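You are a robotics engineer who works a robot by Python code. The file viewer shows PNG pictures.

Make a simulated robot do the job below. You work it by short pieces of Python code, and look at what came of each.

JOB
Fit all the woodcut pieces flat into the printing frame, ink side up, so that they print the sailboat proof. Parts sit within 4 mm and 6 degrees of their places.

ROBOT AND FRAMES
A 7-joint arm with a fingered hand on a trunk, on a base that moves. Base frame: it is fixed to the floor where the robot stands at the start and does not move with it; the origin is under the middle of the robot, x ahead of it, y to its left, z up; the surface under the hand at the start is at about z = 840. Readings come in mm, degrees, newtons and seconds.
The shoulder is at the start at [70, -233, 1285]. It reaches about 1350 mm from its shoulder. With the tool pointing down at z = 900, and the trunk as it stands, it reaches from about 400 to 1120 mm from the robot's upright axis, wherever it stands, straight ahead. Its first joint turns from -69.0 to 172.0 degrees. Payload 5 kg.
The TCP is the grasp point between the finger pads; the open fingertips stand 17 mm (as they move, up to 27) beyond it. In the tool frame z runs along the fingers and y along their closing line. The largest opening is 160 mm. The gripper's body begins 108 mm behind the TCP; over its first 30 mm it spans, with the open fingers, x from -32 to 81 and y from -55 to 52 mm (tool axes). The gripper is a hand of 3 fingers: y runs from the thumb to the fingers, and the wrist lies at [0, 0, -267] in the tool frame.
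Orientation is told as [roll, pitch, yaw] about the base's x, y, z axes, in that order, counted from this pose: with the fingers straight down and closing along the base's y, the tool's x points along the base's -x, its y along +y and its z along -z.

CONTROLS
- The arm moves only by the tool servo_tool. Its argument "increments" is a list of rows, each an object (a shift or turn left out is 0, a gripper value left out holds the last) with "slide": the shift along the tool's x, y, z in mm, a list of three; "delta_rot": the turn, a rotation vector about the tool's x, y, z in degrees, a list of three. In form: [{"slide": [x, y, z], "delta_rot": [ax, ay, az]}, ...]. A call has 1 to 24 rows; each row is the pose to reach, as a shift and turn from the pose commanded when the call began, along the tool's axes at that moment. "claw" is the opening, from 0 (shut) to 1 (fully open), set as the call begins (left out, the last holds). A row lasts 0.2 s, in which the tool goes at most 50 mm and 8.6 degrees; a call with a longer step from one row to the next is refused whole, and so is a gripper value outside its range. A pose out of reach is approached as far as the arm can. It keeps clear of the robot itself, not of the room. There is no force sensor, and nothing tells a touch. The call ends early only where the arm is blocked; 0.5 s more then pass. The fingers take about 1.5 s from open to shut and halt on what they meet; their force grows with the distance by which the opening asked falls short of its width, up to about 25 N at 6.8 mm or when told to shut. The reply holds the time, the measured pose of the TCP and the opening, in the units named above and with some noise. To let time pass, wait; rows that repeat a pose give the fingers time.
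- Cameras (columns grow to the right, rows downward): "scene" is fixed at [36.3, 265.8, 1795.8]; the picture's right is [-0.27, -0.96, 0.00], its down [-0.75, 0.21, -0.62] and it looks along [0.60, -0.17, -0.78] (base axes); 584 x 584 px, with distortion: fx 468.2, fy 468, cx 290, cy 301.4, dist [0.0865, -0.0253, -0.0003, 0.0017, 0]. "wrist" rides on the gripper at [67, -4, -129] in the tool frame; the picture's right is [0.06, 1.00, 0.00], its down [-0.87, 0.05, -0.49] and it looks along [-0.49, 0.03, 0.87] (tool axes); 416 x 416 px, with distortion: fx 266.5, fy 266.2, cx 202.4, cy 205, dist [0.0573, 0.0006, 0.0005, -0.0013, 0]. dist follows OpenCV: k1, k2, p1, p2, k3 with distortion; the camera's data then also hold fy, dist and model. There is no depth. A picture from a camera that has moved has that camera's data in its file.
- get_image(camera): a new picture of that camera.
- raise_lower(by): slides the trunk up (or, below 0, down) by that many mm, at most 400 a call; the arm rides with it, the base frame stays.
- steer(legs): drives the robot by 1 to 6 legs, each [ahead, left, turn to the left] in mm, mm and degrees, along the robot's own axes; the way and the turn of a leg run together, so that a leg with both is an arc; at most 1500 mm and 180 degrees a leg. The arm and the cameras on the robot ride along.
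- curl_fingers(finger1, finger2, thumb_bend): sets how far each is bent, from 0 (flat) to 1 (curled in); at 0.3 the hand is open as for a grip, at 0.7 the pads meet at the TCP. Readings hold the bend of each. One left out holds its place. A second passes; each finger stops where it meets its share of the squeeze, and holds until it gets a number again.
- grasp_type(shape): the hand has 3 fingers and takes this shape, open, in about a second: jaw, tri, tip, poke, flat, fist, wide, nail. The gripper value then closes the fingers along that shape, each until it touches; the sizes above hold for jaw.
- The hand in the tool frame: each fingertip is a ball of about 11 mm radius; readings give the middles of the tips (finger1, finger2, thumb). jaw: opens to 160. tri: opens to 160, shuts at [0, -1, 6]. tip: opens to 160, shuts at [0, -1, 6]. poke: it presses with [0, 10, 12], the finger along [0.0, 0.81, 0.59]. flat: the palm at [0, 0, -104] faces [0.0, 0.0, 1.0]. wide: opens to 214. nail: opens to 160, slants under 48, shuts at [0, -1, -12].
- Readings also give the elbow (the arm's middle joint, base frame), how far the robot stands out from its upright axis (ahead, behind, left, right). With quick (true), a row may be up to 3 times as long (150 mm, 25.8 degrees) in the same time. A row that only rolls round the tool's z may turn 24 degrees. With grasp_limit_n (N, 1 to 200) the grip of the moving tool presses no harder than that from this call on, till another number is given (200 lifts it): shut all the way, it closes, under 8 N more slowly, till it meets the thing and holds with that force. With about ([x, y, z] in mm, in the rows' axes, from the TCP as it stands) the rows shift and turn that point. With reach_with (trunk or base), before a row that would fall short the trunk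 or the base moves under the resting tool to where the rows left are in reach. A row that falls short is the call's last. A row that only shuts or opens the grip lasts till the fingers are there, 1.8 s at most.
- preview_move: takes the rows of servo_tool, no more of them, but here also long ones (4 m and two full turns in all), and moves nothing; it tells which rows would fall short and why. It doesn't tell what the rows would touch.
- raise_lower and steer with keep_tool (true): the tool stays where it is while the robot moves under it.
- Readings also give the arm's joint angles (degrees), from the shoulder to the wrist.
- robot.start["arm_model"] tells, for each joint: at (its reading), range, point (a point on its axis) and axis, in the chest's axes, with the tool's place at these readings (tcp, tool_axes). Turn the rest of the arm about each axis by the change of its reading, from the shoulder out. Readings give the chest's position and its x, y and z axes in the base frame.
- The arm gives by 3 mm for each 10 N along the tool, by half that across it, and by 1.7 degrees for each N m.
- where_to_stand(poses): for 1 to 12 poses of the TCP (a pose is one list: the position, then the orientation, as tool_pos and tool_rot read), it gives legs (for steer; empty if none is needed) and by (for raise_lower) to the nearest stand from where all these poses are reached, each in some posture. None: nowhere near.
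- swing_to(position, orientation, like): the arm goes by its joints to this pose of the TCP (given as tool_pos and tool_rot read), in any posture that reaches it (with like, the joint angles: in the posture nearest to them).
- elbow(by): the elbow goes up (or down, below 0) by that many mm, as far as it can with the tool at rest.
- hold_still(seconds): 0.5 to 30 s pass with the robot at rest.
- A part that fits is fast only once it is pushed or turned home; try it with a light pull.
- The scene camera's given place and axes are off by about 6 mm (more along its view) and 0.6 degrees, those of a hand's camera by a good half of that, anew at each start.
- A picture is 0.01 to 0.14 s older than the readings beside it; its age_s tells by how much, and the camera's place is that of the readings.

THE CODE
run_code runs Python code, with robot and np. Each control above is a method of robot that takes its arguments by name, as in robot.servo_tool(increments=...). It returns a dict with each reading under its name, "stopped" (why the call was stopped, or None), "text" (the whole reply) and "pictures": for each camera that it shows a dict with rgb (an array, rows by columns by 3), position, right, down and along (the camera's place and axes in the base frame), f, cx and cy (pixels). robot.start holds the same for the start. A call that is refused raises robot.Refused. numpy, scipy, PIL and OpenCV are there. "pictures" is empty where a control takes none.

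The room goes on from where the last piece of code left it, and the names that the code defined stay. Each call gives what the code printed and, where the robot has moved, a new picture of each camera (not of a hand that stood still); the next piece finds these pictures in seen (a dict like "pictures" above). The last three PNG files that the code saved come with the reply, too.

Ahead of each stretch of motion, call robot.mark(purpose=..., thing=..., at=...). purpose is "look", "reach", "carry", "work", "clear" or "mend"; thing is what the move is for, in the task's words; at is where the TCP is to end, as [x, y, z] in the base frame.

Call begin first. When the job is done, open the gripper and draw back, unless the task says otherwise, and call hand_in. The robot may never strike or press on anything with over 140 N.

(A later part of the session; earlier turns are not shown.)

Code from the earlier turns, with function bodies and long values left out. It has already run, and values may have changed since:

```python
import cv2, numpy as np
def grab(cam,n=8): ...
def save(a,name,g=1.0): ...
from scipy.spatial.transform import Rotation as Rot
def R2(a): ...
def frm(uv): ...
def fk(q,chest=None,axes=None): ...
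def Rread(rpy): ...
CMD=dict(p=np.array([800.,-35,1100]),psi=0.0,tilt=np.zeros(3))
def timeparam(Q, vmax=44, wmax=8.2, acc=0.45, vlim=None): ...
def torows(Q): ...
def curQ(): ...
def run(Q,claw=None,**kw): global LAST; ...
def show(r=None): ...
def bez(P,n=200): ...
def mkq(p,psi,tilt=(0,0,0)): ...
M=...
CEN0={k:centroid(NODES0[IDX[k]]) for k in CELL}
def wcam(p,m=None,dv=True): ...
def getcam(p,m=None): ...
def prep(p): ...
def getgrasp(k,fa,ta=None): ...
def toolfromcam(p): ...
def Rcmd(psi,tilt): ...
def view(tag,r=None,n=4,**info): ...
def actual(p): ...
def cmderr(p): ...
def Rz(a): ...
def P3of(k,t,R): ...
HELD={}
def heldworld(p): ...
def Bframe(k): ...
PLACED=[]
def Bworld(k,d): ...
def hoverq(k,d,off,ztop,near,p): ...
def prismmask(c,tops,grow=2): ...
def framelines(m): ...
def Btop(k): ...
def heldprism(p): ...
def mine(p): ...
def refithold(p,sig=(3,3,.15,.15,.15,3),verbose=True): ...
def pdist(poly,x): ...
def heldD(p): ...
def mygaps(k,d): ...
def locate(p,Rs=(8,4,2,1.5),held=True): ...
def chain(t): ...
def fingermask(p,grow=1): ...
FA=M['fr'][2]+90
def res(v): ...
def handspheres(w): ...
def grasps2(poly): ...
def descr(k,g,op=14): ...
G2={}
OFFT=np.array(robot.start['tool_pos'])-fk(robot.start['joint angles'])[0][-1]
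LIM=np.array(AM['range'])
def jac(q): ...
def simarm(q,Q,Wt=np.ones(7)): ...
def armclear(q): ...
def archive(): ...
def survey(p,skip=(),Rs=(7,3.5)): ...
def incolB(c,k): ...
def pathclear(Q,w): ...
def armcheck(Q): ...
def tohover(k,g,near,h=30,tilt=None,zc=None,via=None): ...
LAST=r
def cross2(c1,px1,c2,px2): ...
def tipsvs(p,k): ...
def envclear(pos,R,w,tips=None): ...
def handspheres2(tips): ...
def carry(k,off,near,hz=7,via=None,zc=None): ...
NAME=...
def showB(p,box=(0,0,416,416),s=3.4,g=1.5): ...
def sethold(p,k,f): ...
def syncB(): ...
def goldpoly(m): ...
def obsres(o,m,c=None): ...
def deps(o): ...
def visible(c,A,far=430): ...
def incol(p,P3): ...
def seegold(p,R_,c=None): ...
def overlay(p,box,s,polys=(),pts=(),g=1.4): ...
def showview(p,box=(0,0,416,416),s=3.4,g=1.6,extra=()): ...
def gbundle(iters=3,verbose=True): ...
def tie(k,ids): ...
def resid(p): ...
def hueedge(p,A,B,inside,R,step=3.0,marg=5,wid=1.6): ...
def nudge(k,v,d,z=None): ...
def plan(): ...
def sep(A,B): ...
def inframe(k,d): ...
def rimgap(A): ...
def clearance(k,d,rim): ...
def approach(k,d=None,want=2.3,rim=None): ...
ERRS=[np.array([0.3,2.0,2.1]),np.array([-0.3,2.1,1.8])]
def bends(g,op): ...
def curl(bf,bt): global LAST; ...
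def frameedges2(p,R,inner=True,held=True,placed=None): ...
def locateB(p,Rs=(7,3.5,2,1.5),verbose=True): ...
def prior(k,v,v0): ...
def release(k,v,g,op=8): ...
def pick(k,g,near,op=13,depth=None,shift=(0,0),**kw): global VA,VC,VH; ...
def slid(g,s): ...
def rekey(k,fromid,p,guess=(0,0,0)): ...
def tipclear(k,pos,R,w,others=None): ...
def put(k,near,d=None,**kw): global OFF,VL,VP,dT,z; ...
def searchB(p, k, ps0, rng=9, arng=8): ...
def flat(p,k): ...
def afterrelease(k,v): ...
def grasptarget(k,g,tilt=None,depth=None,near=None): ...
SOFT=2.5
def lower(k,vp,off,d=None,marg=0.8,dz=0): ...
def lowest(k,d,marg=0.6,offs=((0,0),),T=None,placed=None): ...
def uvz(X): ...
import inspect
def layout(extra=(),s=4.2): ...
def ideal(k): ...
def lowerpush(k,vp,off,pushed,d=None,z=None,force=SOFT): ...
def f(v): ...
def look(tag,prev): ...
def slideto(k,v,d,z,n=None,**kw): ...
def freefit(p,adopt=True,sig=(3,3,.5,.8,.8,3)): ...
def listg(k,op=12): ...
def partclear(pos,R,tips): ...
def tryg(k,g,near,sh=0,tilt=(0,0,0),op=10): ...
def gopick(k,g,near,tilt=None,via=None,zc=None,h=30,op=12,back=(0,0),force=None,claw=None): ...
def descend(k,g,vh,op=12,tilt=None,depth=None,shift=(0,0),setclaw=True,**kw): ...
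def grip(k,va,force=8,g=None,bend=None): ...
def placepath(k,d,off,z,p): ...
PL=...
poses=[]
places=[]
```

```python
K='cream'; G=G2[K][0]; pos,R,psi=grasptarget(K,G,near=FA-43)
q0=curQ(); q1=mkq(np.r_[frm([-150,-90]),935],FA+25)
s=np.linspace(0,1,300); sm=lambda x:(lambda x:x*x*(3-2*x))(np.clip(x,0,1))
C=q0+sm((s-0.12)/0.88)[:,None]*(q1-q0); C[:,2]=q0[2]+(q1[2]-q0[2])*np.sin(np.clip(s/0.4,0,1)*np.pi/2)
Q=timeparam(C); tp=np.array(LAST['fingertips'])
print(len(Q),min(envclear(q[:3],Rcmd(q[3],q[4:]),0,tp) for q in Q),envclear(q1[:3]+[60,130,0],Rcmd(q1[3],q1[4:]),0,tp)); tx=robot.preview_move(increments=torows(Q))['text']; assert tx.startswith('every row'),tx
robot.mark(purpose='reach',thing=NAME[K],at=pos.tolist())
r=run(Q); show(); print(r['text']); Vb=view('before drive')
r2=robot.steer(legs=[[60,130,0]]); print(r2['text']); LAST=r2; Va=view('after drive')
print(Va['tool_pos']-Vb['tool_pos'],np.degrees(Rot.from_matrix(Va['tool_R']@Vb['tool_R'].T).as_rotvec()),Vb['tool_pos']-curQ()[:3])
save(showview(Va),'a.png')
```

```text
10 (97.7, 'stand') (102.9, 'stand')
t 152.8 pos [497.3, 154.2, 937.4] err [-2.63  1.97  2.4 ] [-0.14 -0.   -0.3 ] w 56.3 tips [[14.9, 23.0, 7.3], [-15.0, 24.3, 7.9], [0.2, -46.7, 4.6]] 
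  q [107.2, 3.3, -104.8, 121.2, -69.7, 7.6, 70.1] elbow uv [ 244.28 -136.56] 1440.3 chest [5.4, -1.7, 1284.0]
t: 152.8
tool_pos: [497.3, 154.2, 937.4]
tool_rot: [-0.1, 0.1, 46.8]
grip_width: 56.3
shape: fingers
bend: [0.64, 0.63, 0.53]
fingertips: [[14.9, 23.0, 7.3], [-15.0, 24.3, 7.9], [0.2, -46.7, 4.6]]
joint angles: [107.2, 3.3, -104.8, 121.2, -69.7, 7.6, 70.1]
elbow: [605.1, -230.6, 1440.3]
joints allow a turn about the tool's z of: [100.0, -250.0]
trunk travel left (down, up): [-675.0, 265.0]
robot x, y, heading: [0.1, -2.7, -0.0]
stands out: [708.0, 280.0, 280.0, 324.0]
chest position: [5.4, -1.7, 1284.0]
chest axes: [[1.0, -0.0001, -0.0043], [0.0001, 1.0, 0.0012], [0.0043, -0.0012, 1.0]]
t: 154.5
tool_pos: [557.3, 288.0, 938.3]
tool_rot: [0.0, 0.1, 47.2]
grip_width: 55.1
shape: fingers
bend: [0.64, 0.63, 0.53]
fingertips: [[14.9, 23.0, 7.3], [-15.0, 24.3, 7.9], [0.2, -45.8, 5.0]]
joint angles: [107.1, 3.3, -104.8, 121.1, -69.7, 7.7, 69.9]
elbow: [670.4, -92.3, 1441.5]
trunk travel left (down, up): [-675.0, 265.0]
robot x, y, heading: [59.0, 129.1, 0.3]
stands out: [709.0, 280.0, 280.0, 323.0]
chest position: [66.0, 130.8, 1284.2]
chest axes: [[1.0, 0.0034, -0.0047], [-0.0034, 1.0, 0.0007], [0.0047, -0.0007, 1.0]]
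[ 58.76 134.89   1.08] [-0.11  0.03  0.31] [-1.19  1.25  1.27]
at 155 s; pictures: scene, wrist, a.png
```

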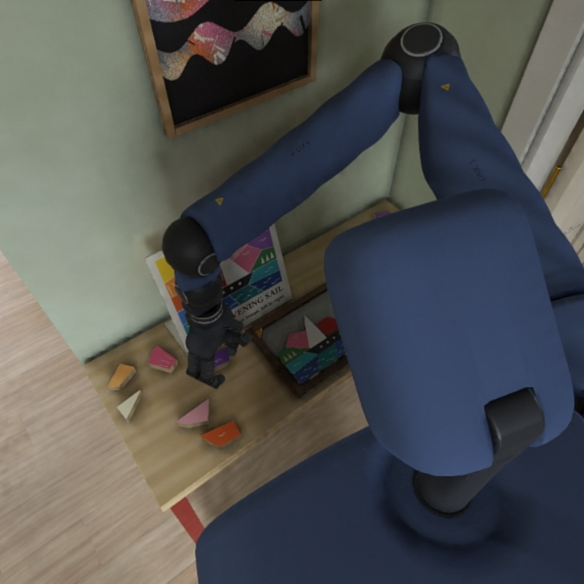

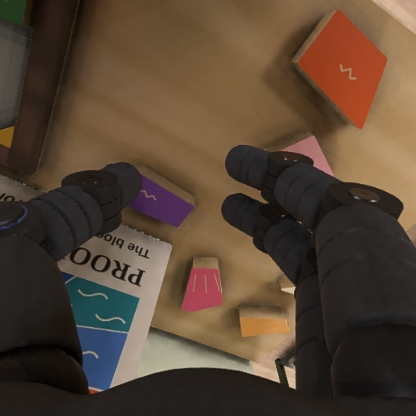

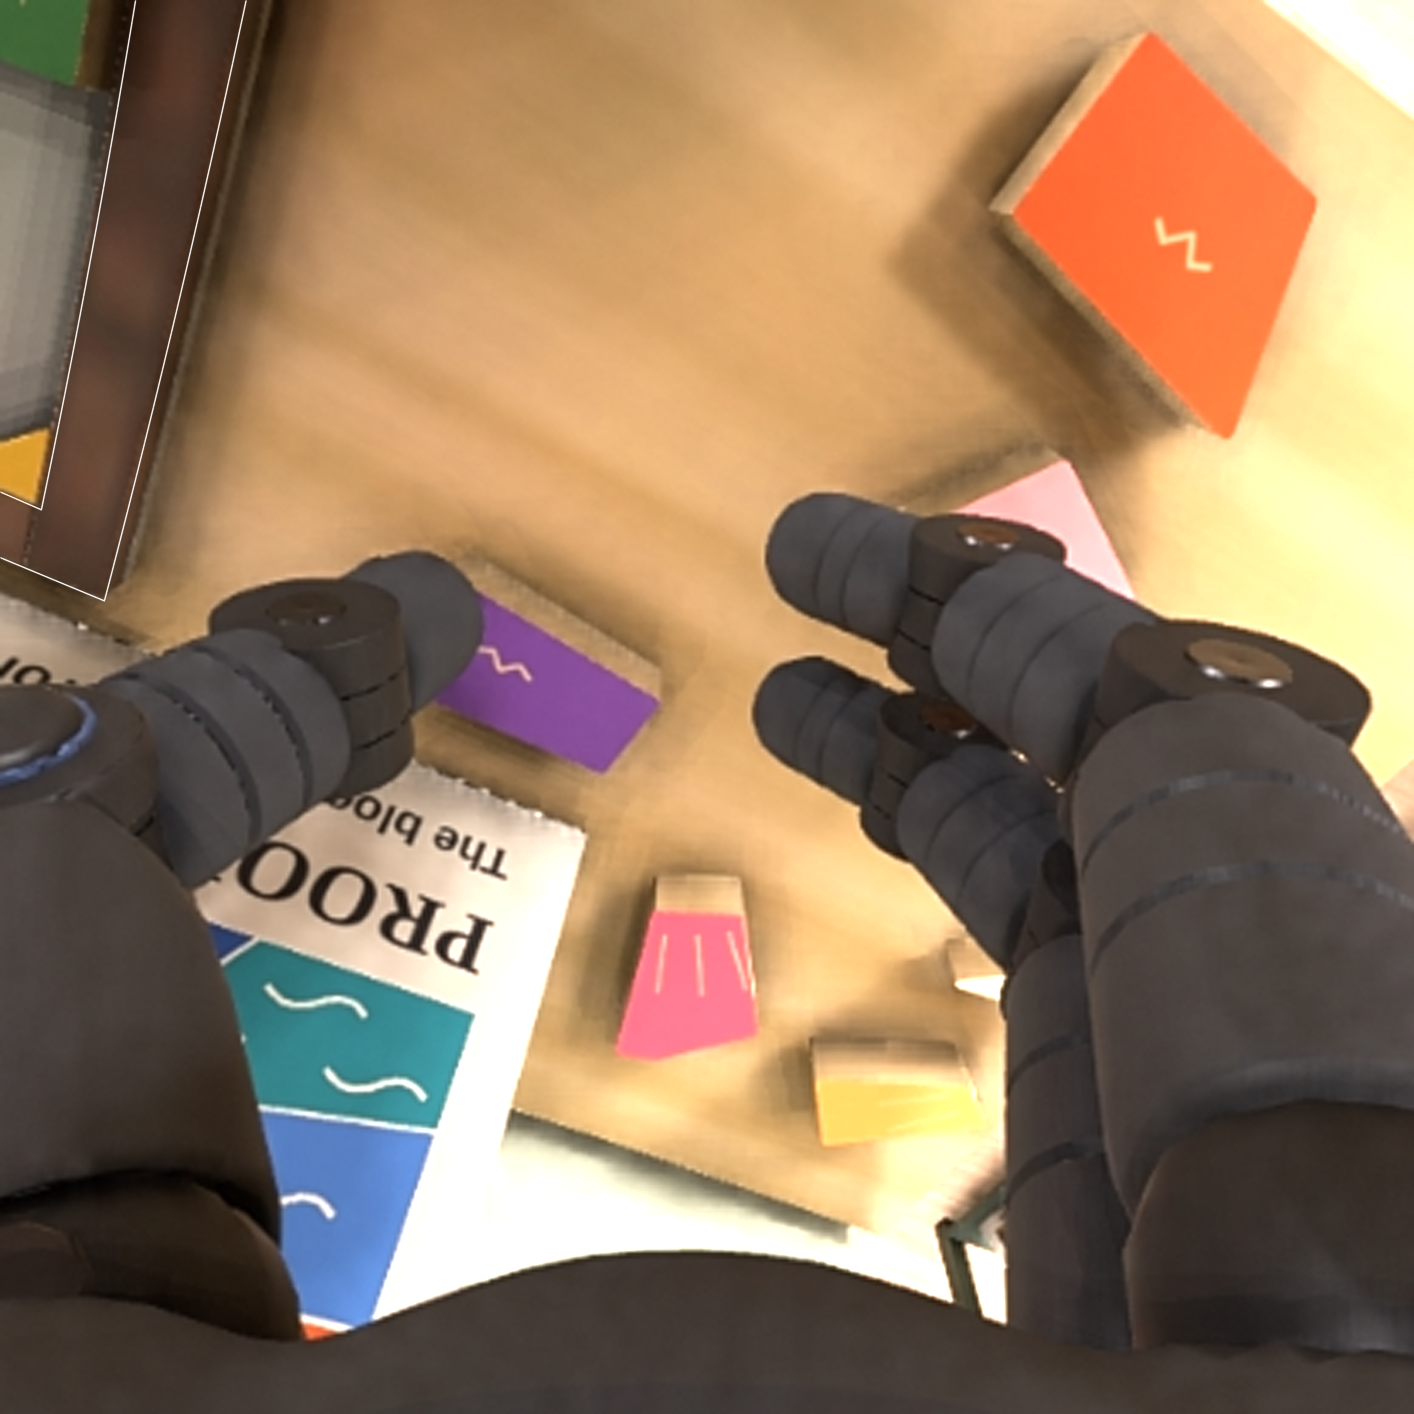

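```python
CMD['p']=CMD['p']+[58.4,134.6,0]; CMD['psi']+=0.3; Va['cmd']=curQ()
_fk=fk; C0=np.array(robot.start['chest position']); A0=np.array(robot.start['chest axes'])
CHEST=Rz(0.3)@C0+[58.9,131.8,0]; AXES=A0@Rz(0.3).T
def fk(q,chest=None,axes=None): return _fk(q,CHEST if chest is None else chest,AXES if axes is None else axes)
print(fk(LAST['joint angles'])[0][-1]+OFFT,LAST['tool_pos'])
ks=survey(Va); print(ks,M['V_%d'%Va['id']],cmderr(Va))
VH=gopick(K,G,FA-43,zc=curQ()[2],claw=(G['w']+14)/160); save(showview(VH),'a.png')
```

```text
[556.61 286.34 932.91] [557.3, 288.0, 938.3]
['magenta', 'lorange', 'redor', 'purple1', 'lpink'] [ 0.28  1.03 -0.05  0.09 -0.02  0.04] (array([-0.55,  2.56,  2.3 ]), array([-0.02,  0.17, -0.18]))
11 rows; clear (94.7, 'stand') phi -43 (138, 'back')
t 157.2 pos [556.1, 501.4, 894.7] err [-0.79  4.6   3.41] [-0.21  0.3  -0.41] w 37.7 tips [[15.0, 29.9, 6.7], [-15.6, 28.9, 5.4], [0.4, -30.1, 4.9]] 
  q [103.6, -17.8, -105.5, 96.4, -69.1, 10.9, 136.3] elbow uv [-52.33  22.61] 1398.6 chest [65.0, 131.3, 1283.5]
['magenta', 'lorange', 'cream', 'lpink'] [ 0.44  1.32  0.81 -0.03  0.06  0.  ] [-1.69  3.6   2.87]
at 157 s; pictures: scene, wrist, a.png
```

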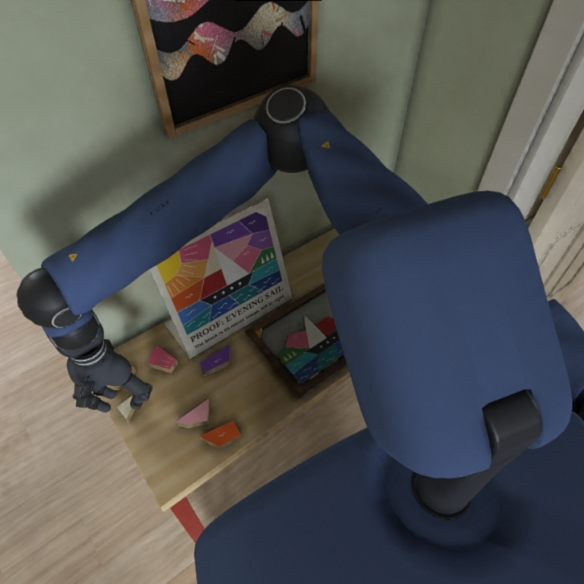

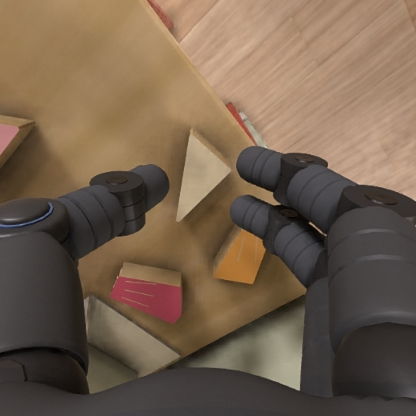

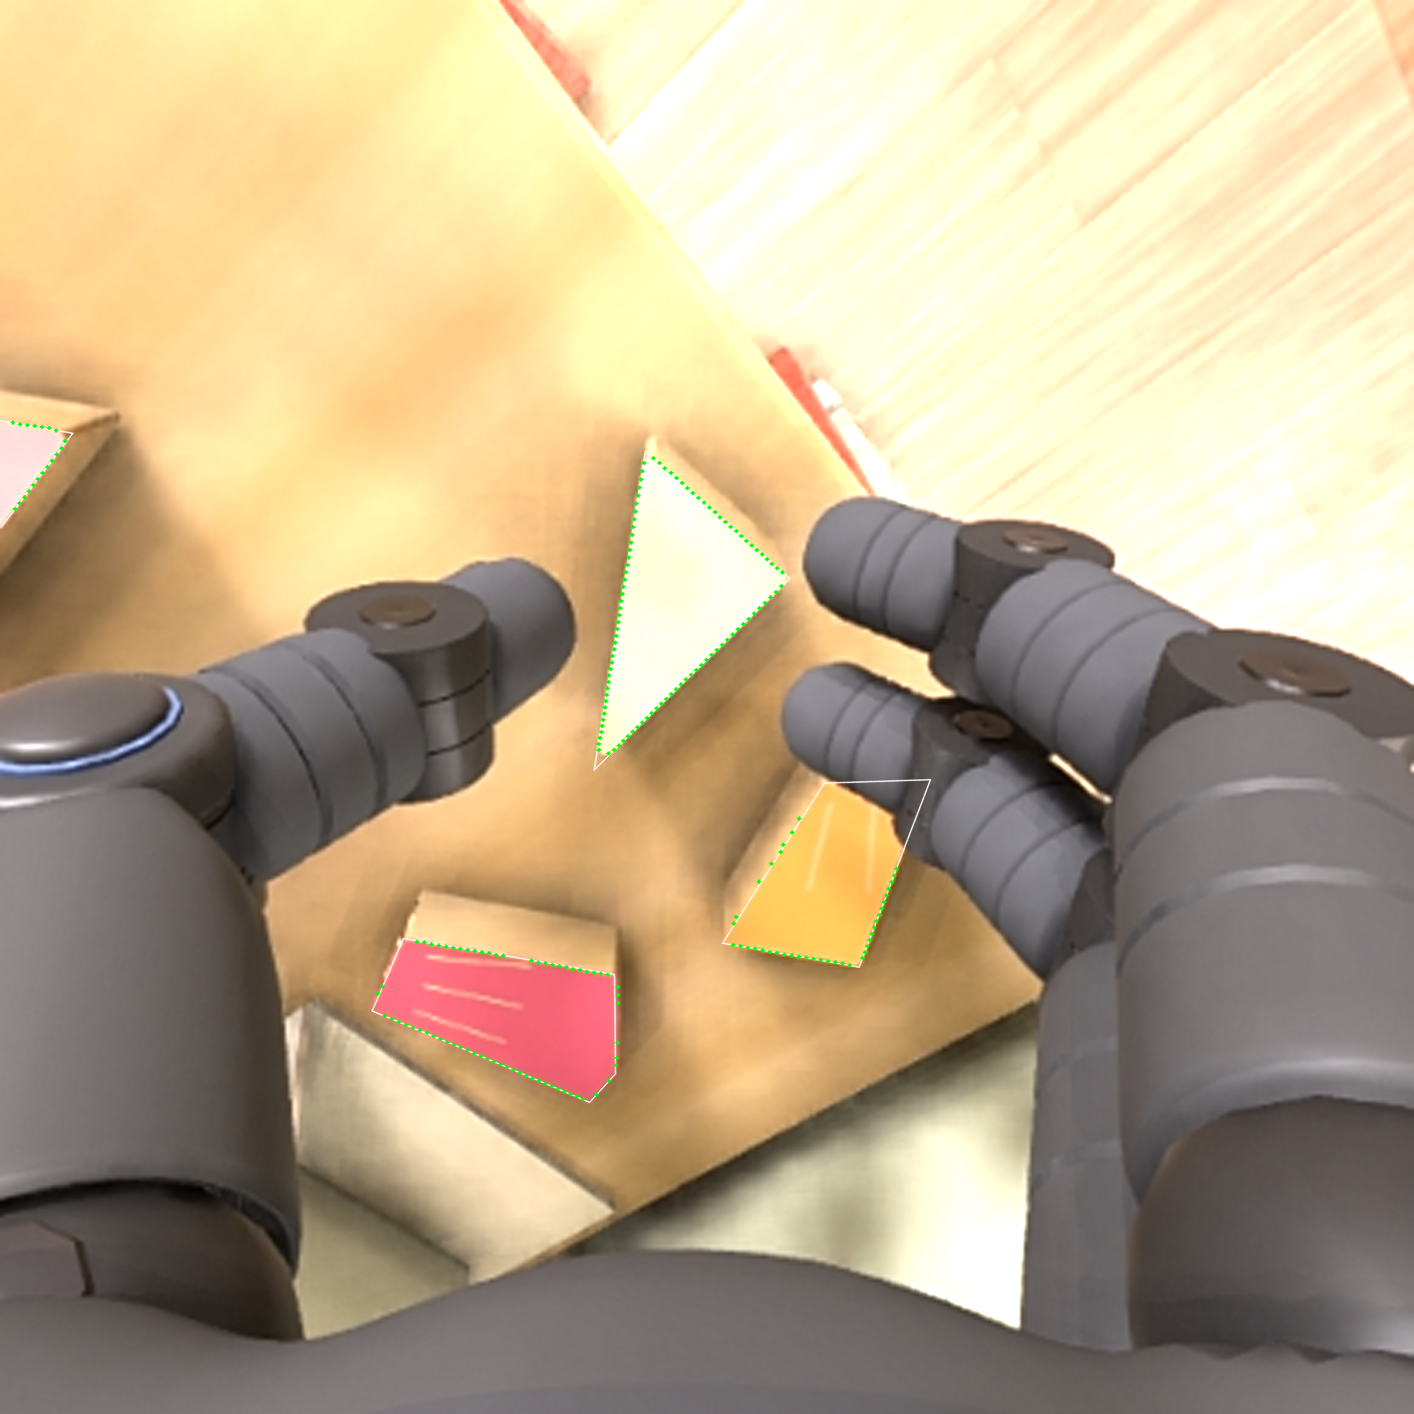

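```python
VA,dep,cl=descend(K,G,VH,op=13,depth=0.6)
assert dep.min()>-1.0 and dep.max()<3 and cl.min()>0.5
VC=grip(K,VA,force=6,g=G); save(showview(VC,extra=[P3of(K,*heldworld(VC))],g=1.1),'a.png')
```

```text
clear (110.8, 'back') (21.9, 'lorange')
t 158.4 w 37.7 jaw err [-0.64  0.56  0.59] depth [1.48 1.42 0.93] side gaps [4.97 6.77 6.66] cmd err [-0.19  3.09  1.67]
w 19.3 piece moved [ 0.65  0.29  0.15  0.08 -0.13 -0.49] cnt [25 14 34] res 0.10 tips in piece [[-1.9, -28.7, -1.7], [-21.6, -5.9, -1.7], [19.1, 9.3, -1.0]] ['magenta', 'lorange']
at 160 s; pictures: scene, wrist, a.png
```

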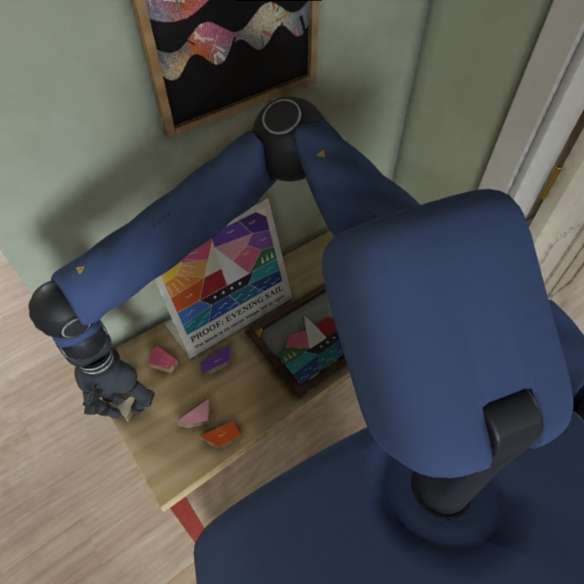

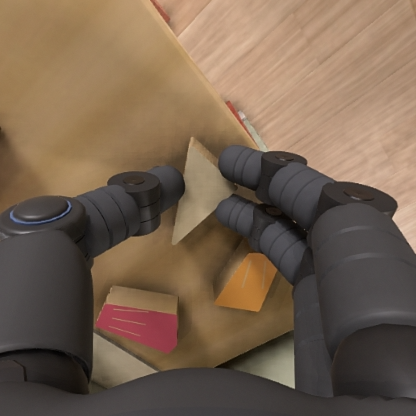

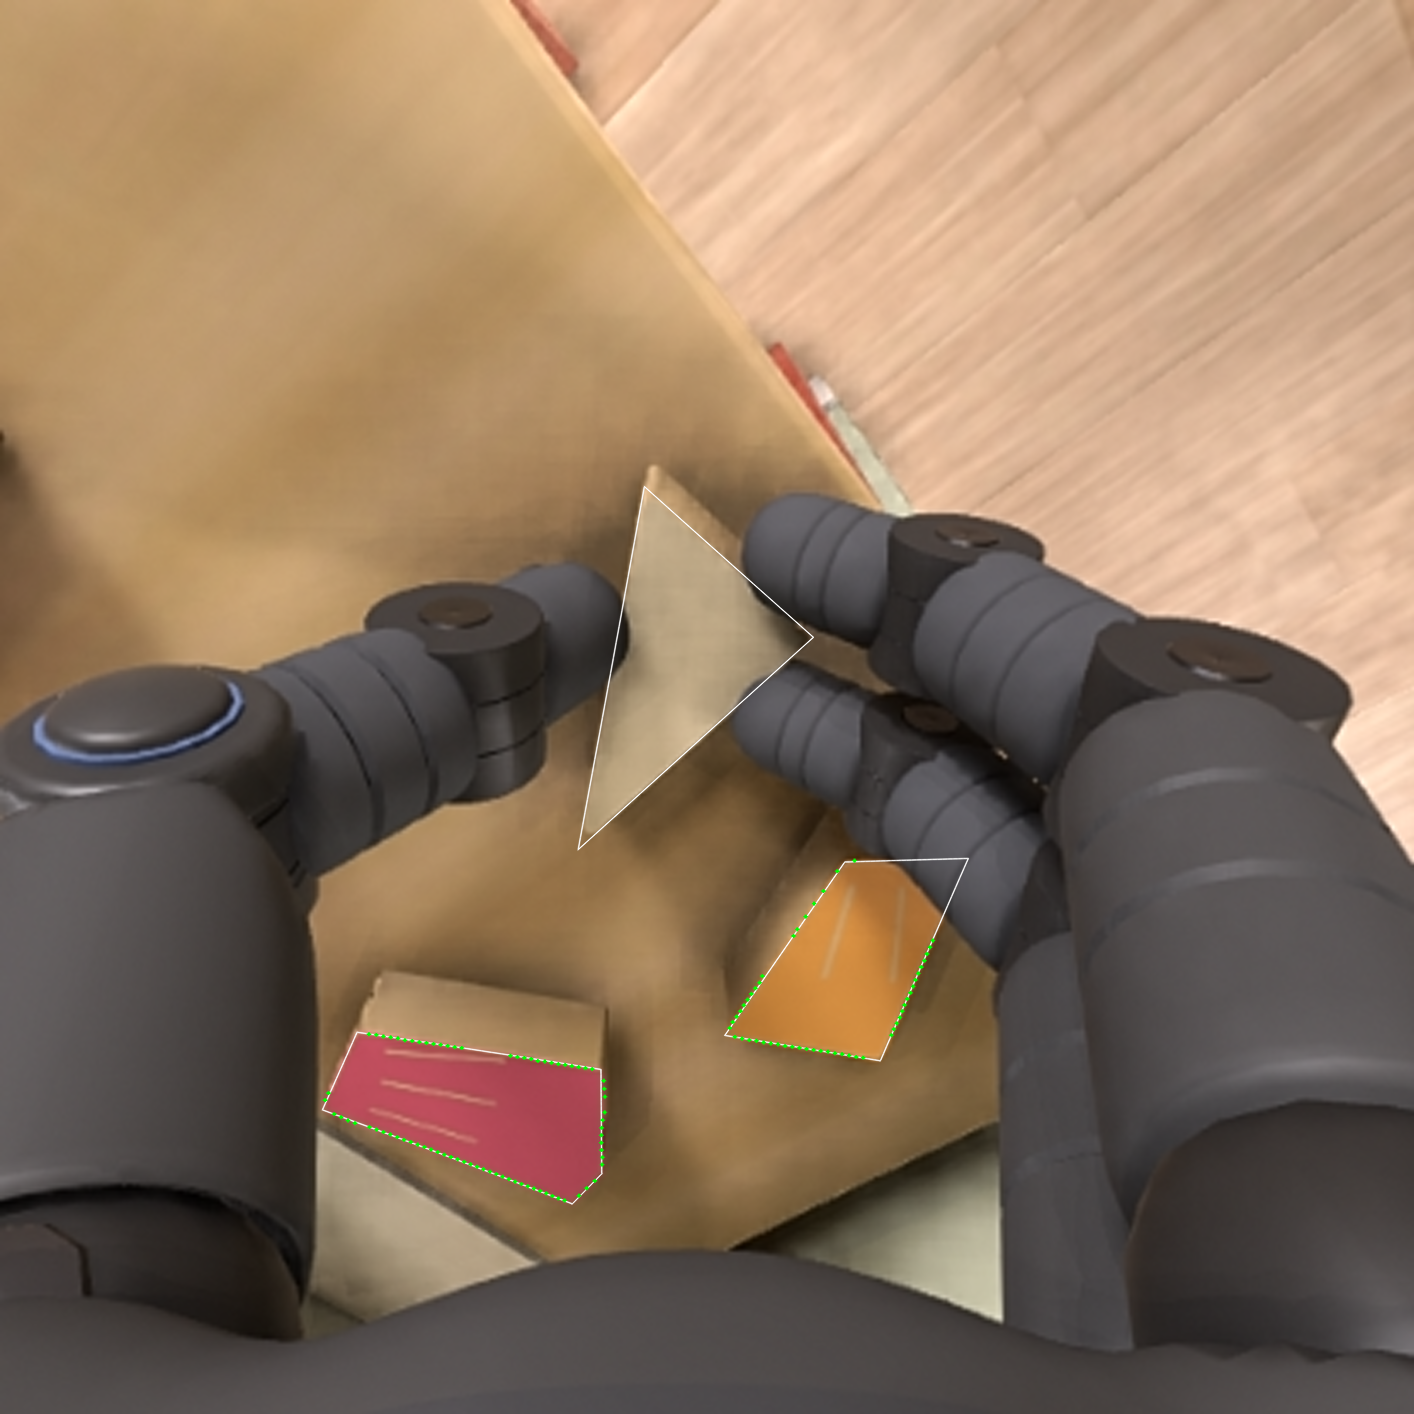

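```python
dG=np.array([-0.8,-0.8,0.3]); OFF=approach(K,dG,want=3.5)
VP=carry(K,OFF,FA+39,via=R2(FA-90)@[0,-55]); freefit(VP); print(heldD(VP)); save(showB(VP,g=1.3),'b.png'); print({k:Bframe(k).round(1).tolist() for k in PLACED}); print(mygaps(K,dG))
```

```text
approach offset [1.48 8.37] clearance 3.6 over rim
14 rows; clear (76.8, 'stand') phi 39.79445157133301
t 163.0 pos [677.7, 37.7, 896.4] err [-2.65 -0.99  4.77] [ 0.18  0.11 -0.39] w 18.2 tips [[14.9, 18.2, 5.8], [-15.0, 19.6, 5.9], [-0.8, -21.5, 4.5]] 
  q [113.3, 27.1, -124.2, 122.7, -59.8, 5.5, 29.4] elbow uv [ 335.99 -166.13] 1470.5 chest [65.5, 127.1, 1285.6]
in hand: change [ 0.27 -0.12  0.04  0.04 -0.02  0.45] cnt [14  9 21] res 0.19
view corr [ 0.79 -1.19 -0.06  0.02 -0.09 -0.11] sd [0.14 0.09 0.09] seen 8 moved {'navy': [-0.1, 0.4, -0.2], 'lblue': [0.3, -0.5, 0.3]} res 0.16
held (array([2.37, 4.59, 0.01]), np.float64(28.673503082867228), np.float64(0.31136005345204876)) cmd err [-2.24 -0.52  5.09]
free fit [-0.25 -1.35  1.99  3.96  5.78  1.02] +- [0.39 0.73 1.68 2.09 2.04 0.46] res 0.11 [15 10 20]
tips in piece [[-2.4, -28.8, -1.8], [-22.0, -5.9, -1.9], [18.9, 9.0, -1.1]]
(array([2.46, 4.57, 0.11]), np.float64(28.730074190520327), np.float64(0.40659189248514804))
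{'navy': [-1.2, -0.5, -0.7], 'teal3': [-0.6, -0.9, -0.9], 'teal2': [-0.5, -0.2, 1.0], 'blue': [-0.5, 0.5, 0.5], 'teal1': [-0.1, -0.7, -0.0], 'hull': [-1.9, -0.4, 0.8], 'lblue': [-0.2, -0.3, 1.0], 'white': [-2.0, -1.1, 0.3], 'green': [0.3, -0.6, -2.3], 'pink': [-0.4, 0.2, -0.4], 'red': [0.1, 4.4, 1.4]}
[('white', [2.1, 2.2]), ('red', [-3.9, -4.7])]
at 163 s; pictures: scene, wrist, b.png
```

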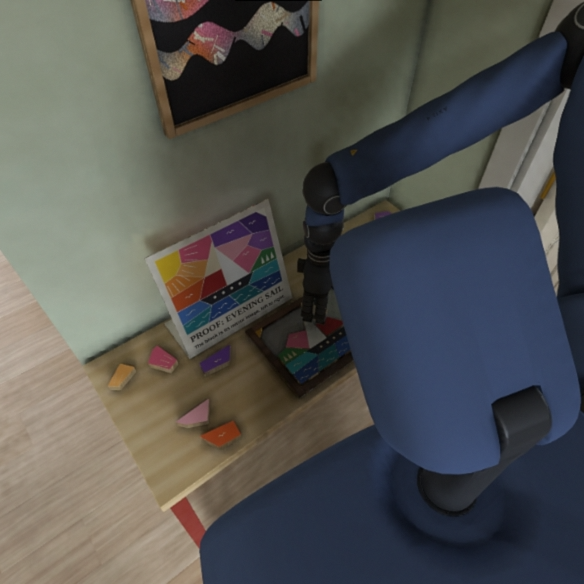

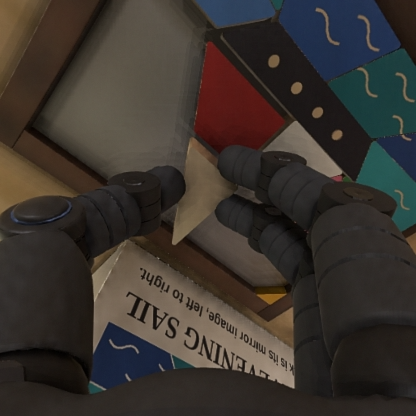

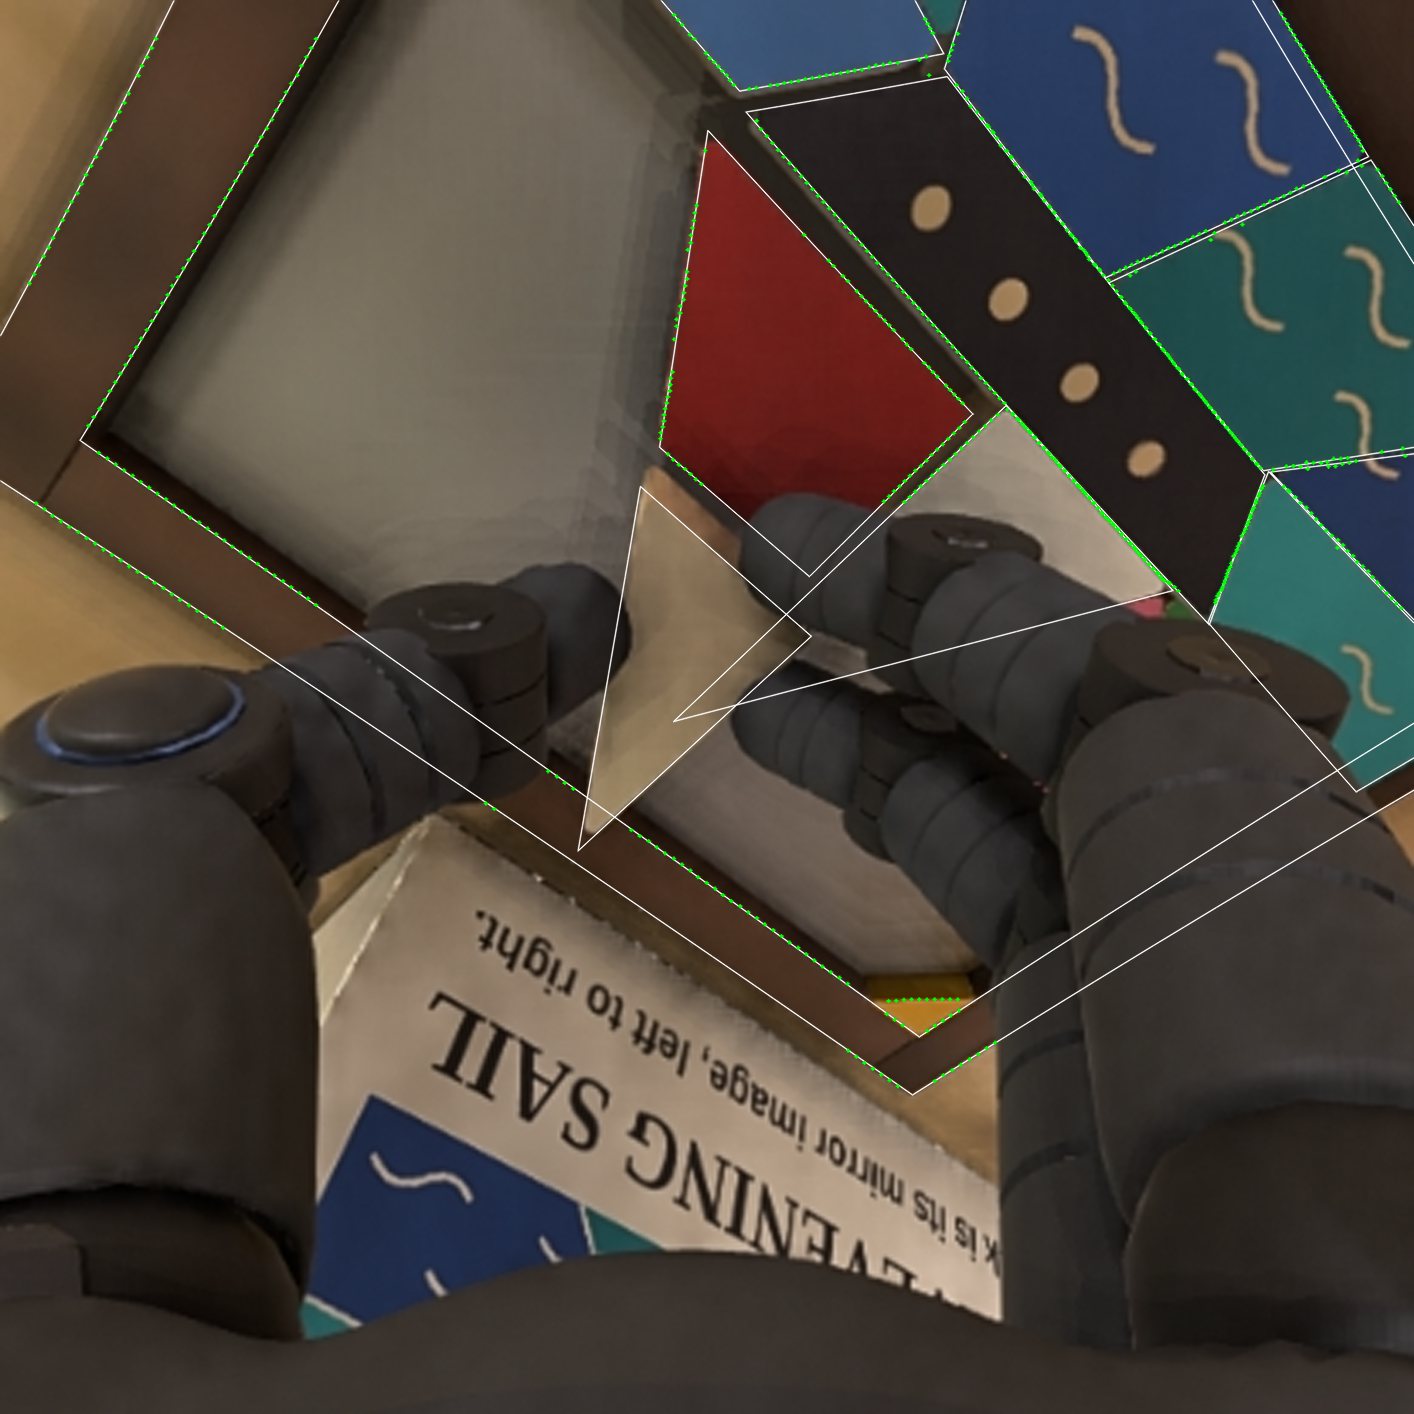

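```python
def sink(k,vp,d,off,z=None,marg=0.8,force=SOFT):
    if z is None: z,why=lowest(k,d,marg,offs=((0,0),tuple(off))); print('release height %.1f (%s)'%(z-M['zb'][0],why))
    q0=curQ(); e=cmderr(vp)[0]; fix=np.r_[(e-np.mean(ERRS[-6:],0))*[.5,.5,.75],0,0,0,0]
    qa,_=hoverq(k,d,off,z,q0[3],vp); qa=qa+fix
    qu=qa.copy(); qu[2]=q0[2]-0.1*(q0[2]-qa[2]); lat=np.linalg.norm((qa-q0)[:2])
    A=timeparam(bez([q0,qu,qu,qu,qa]),vmax=5.5 if lat>2.5 else 7,acc=.6); r=run(A,grasp_limit_n=force)
    V=look('sunk '+k,vp); refithold(V); locateB(V,(4,2.5,1.5)); refithold(V,verbose=False)
    dd=heldD(V); print('t',r['t'],'w',r['grip_width'],'held',dd,mygaps(k,dd[0]),'cmd err',cmderr(V)[0]); ERRS.append(cmderr(V)[0])
    return V,z
HELD.update(VC['held']); refithold(VP,sig=(.3,.3,.1,.1,.1,.4)); print(heldD(VP))
OFF=approach(K,dG,want=3.5); VS,z=sink(K,VP,dG,OFF,force=4); save(showB(VS,g=1.3),'b.png')
```

```text
in hand: change [ 0.24  0.03  0.02  0.01 -0.01  0.2 ] cnt [14  9 21] res 0.17
(array([ 2.24,  4.62, -0.18]), np.float64(28.619436465506396), np.float64(0.2764355353372302))
approach offset [1.48 8.37] clearance 3.7 over rim
release height 14.8 (red)
in hand: change [ 0.09  0.06  0.02  0.01 -0.01 -0.17] cnt [14  2 36] res 0.20
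view corr [-0.55 -0.73 -0.31  0.07 -0.04 -0.08] sd [0.12 0.08 0.08] seen 8 moved {} res 0.13
t 164.0 w 18.4 held (array([-0.19,  6.72,  0.15]), np.float64(15.634100483480893), np.float64(0.3773074074065683)) [('white', [2.8, 2.7]), ('red', [3.7, 2.8])] cmd err [-2.32  1.36  3.55]
at 164 s; pictures: scene, wrist, b.png
```

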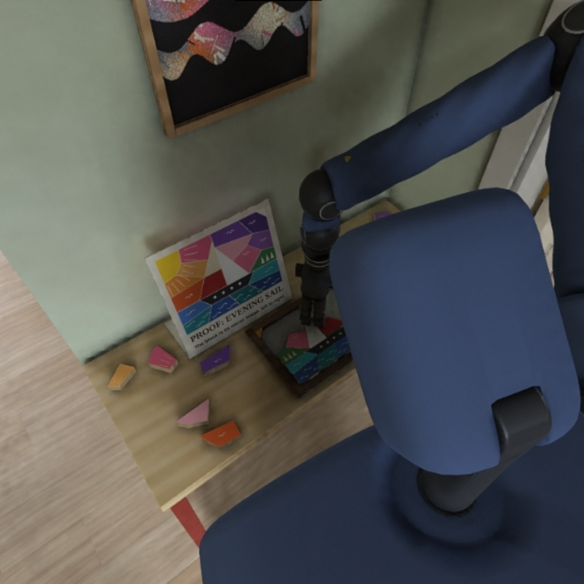

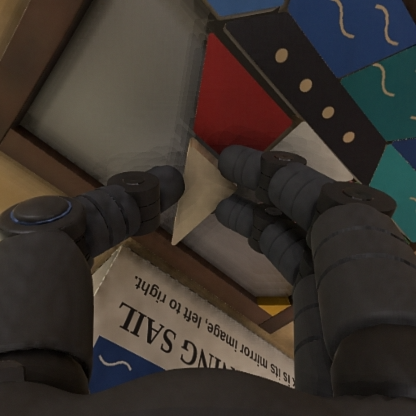

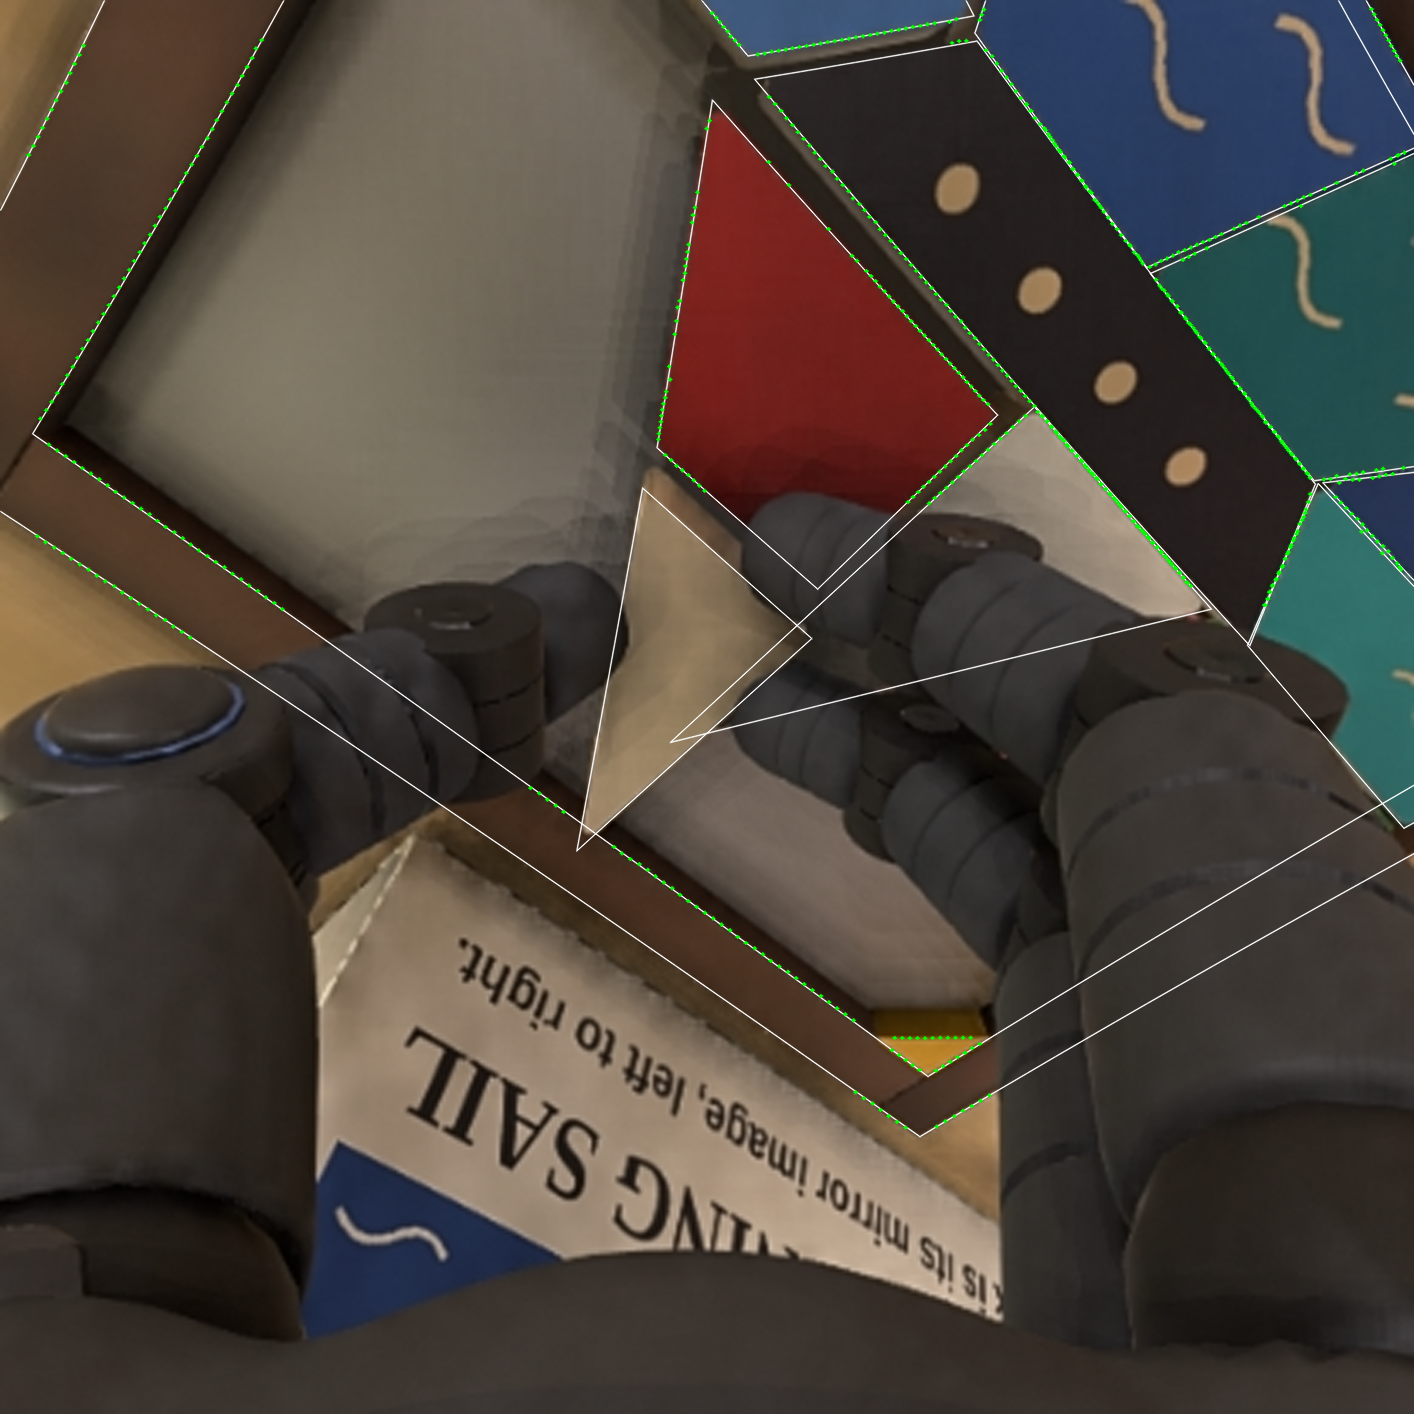

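```python
M['B_red']=Bworld('red',np.array([-0.5,0.2,0.6]))
def slideto(k,v,d,z,n=None,Rs=(3,2,1.5),**kw):
    q,pos=hoverq(k,np.array(d,float),[0,0],z,CMD['psi'],v); q0=curQ(); n=n or max(2,int(np.ceil(np.linalg.norm((q-q0)[:3])/2.2)))
    s=np.linspace(0,1,n+1)[1:]; s=1-(1-s)**1.4; Q=q0+s[:,None]*(q-q0); Q[:,2]=q0[2]+np.minimum(1,2*s)*(q[2]-q0[2]); r=run(Q,**kw)
    V=look('place '+k,v); refithold(V); locateB(V,Rs); refithold(V,verbose=False)
    dd=heldD(V); print('t',r['t'],'w',r['grip_width'],'held',dd,mygaps(k,dd[0]),'cmd err',cmderr(V)[0]); freefit(V,adopt=False); return V
VL=slideto(K,VS,[-1.3,-1.6,0.4],M['zb'][0]+14.8,Rs=(4,2.5,1.5)); save(showB(VL,g=1.3),'b.png'); print({k:Bframe(k).round(1).tolist() for k in PLACED})
```

```text
in hand: change [ 0.22 -0.04  0.05  0.03  0.    0.08] cnt [12 10 36] res 0.13
view corr [-0.56  0.1   0.95  0.04 -0.06  0.02] sd [0.12 0.08 0.08] seen 8 moved {} res 0.13
t 165.3 w 18.5 held (array([-0.79, -0.14,  0.74]), np.float64(14.124453695804391), np.float64(0.397227841396151)) [('white', [2.1, 2.4]), ('red', [0.3, 0.5])] cmd err [-0.94  1.49  2.81]
free fit [ 0.03 -0.05  0.04  1.46  1.59  0.08] +- [0.3  0.44 1.17 2.08 1.3  0.16] res 0.08 [12 10 36]
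{'navy': [-1.3, -0.7, -0.7], 'teal3': [-0.7, -0.7, -0.9], 'teal2': [-0.4, -0.2, 0.9], 'blue': [-0.3, 0.5, 0.5], 'teal1': [-0.1, -0.7, -0.0], 'hull': [-1.6, -0.4, 0.9], 'lblue': [-0.0, -0.3, 1.0], 'white': [-2.1, -1.2, 0.4], 'green': [0.3, -0.6, -2.3], 'pink': [-0.4, 0.2, -0.4], 'red': [-0.4, 0.4, 0.5]}
at 165 s; pictures: scene, wrist, b.png
```

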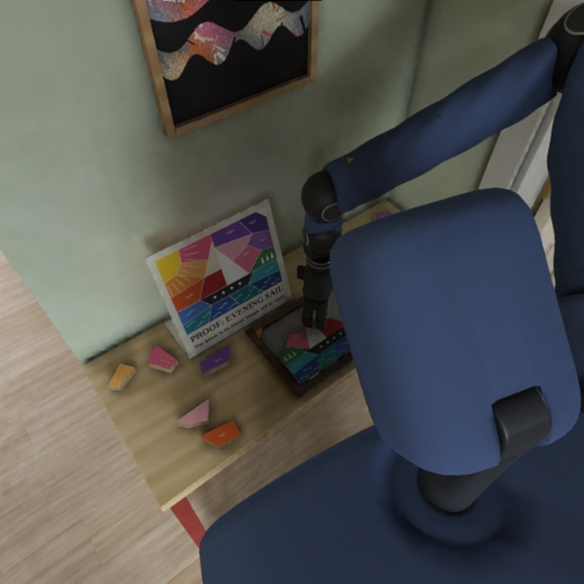

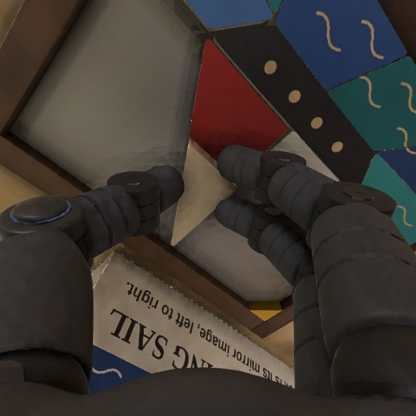

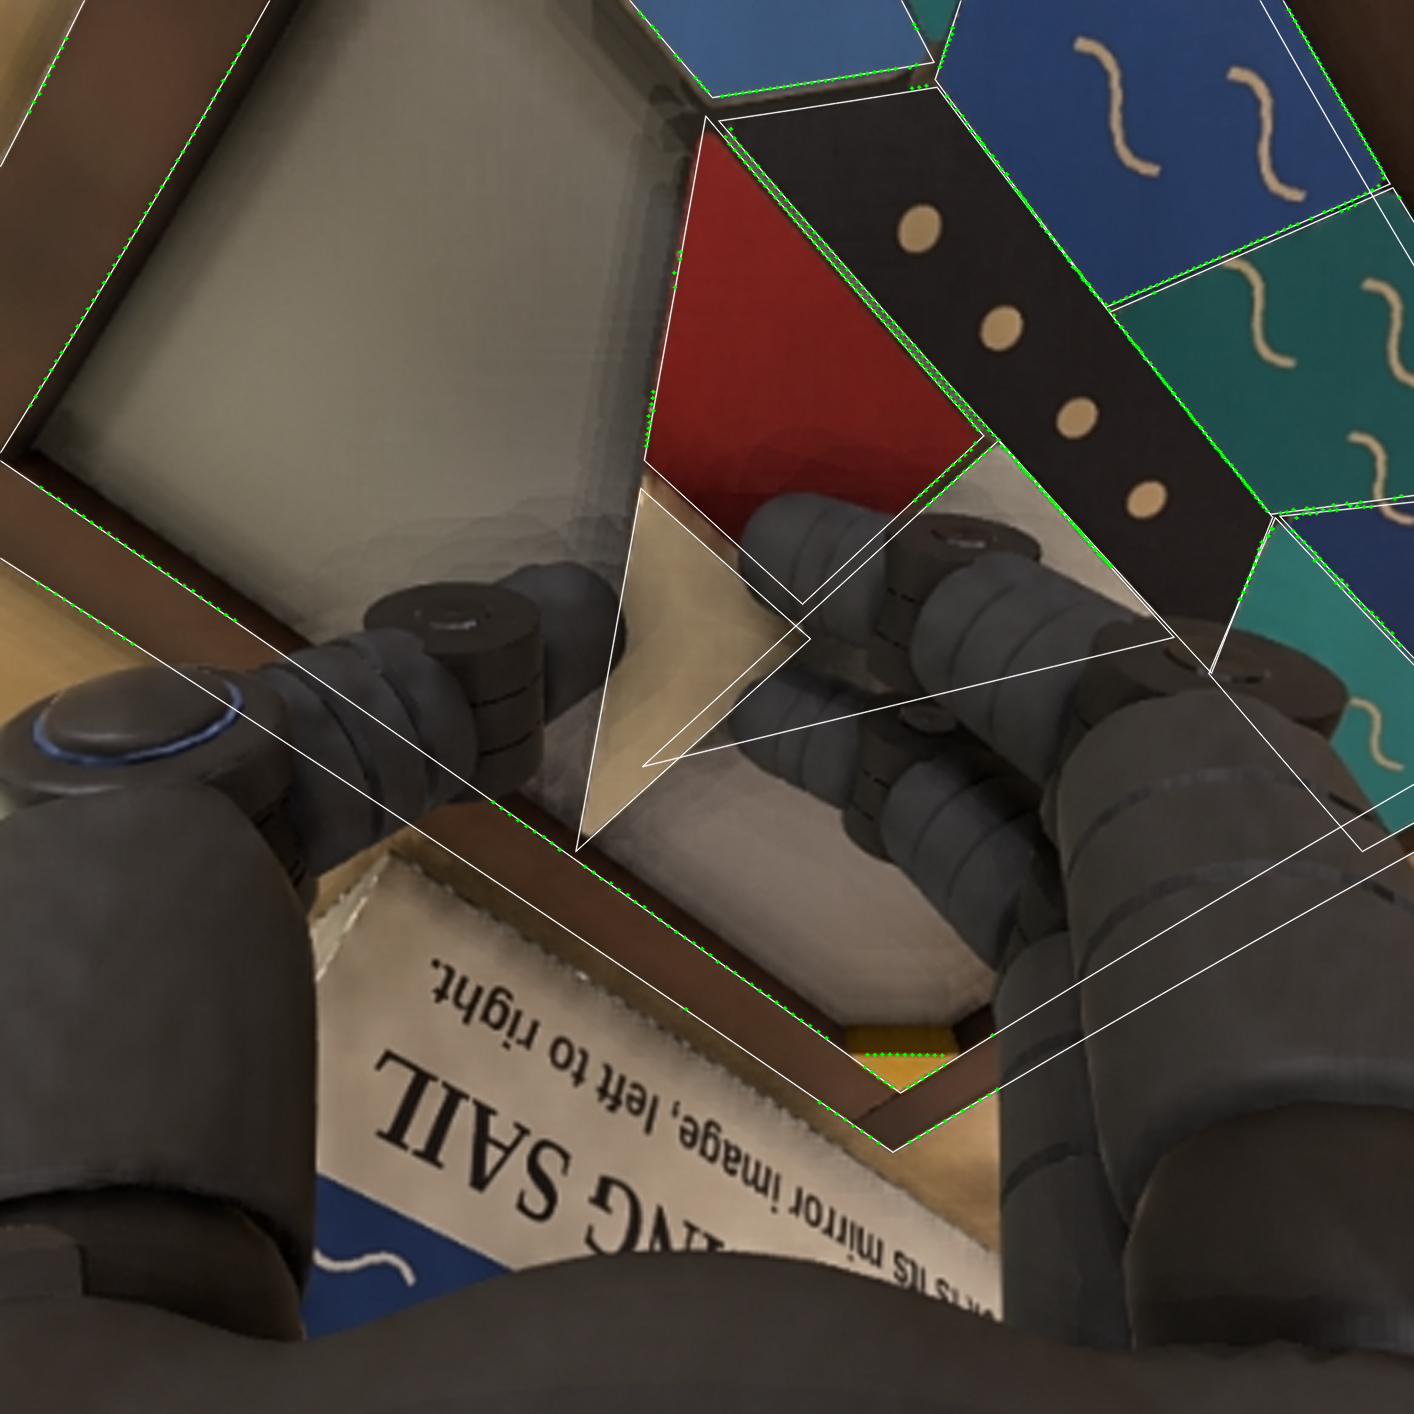

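```python
VR=release(K,VL,G); save(showB(VR,g=1.3),'b.png')
```

```text
view corr [-0.51  0.1   0.84  0.06 -0.07  0.02] sd [0.12 0.07 0.08] seen 9 moved {} res 0.14
cream flatness: dz 0.5+-1.2 tilt [-0.46 -0.39] +- [2.   1.22] [26 20 45] res 0.11
cream lies at [-1.59  0.41 -0.75] shift on release [-0.81  0.55 -1.49] [('white', [1.7, 0.9]), ('red', [1.1, 0.3])]
at 166 s; pictures: scene, wrist, b.png
```

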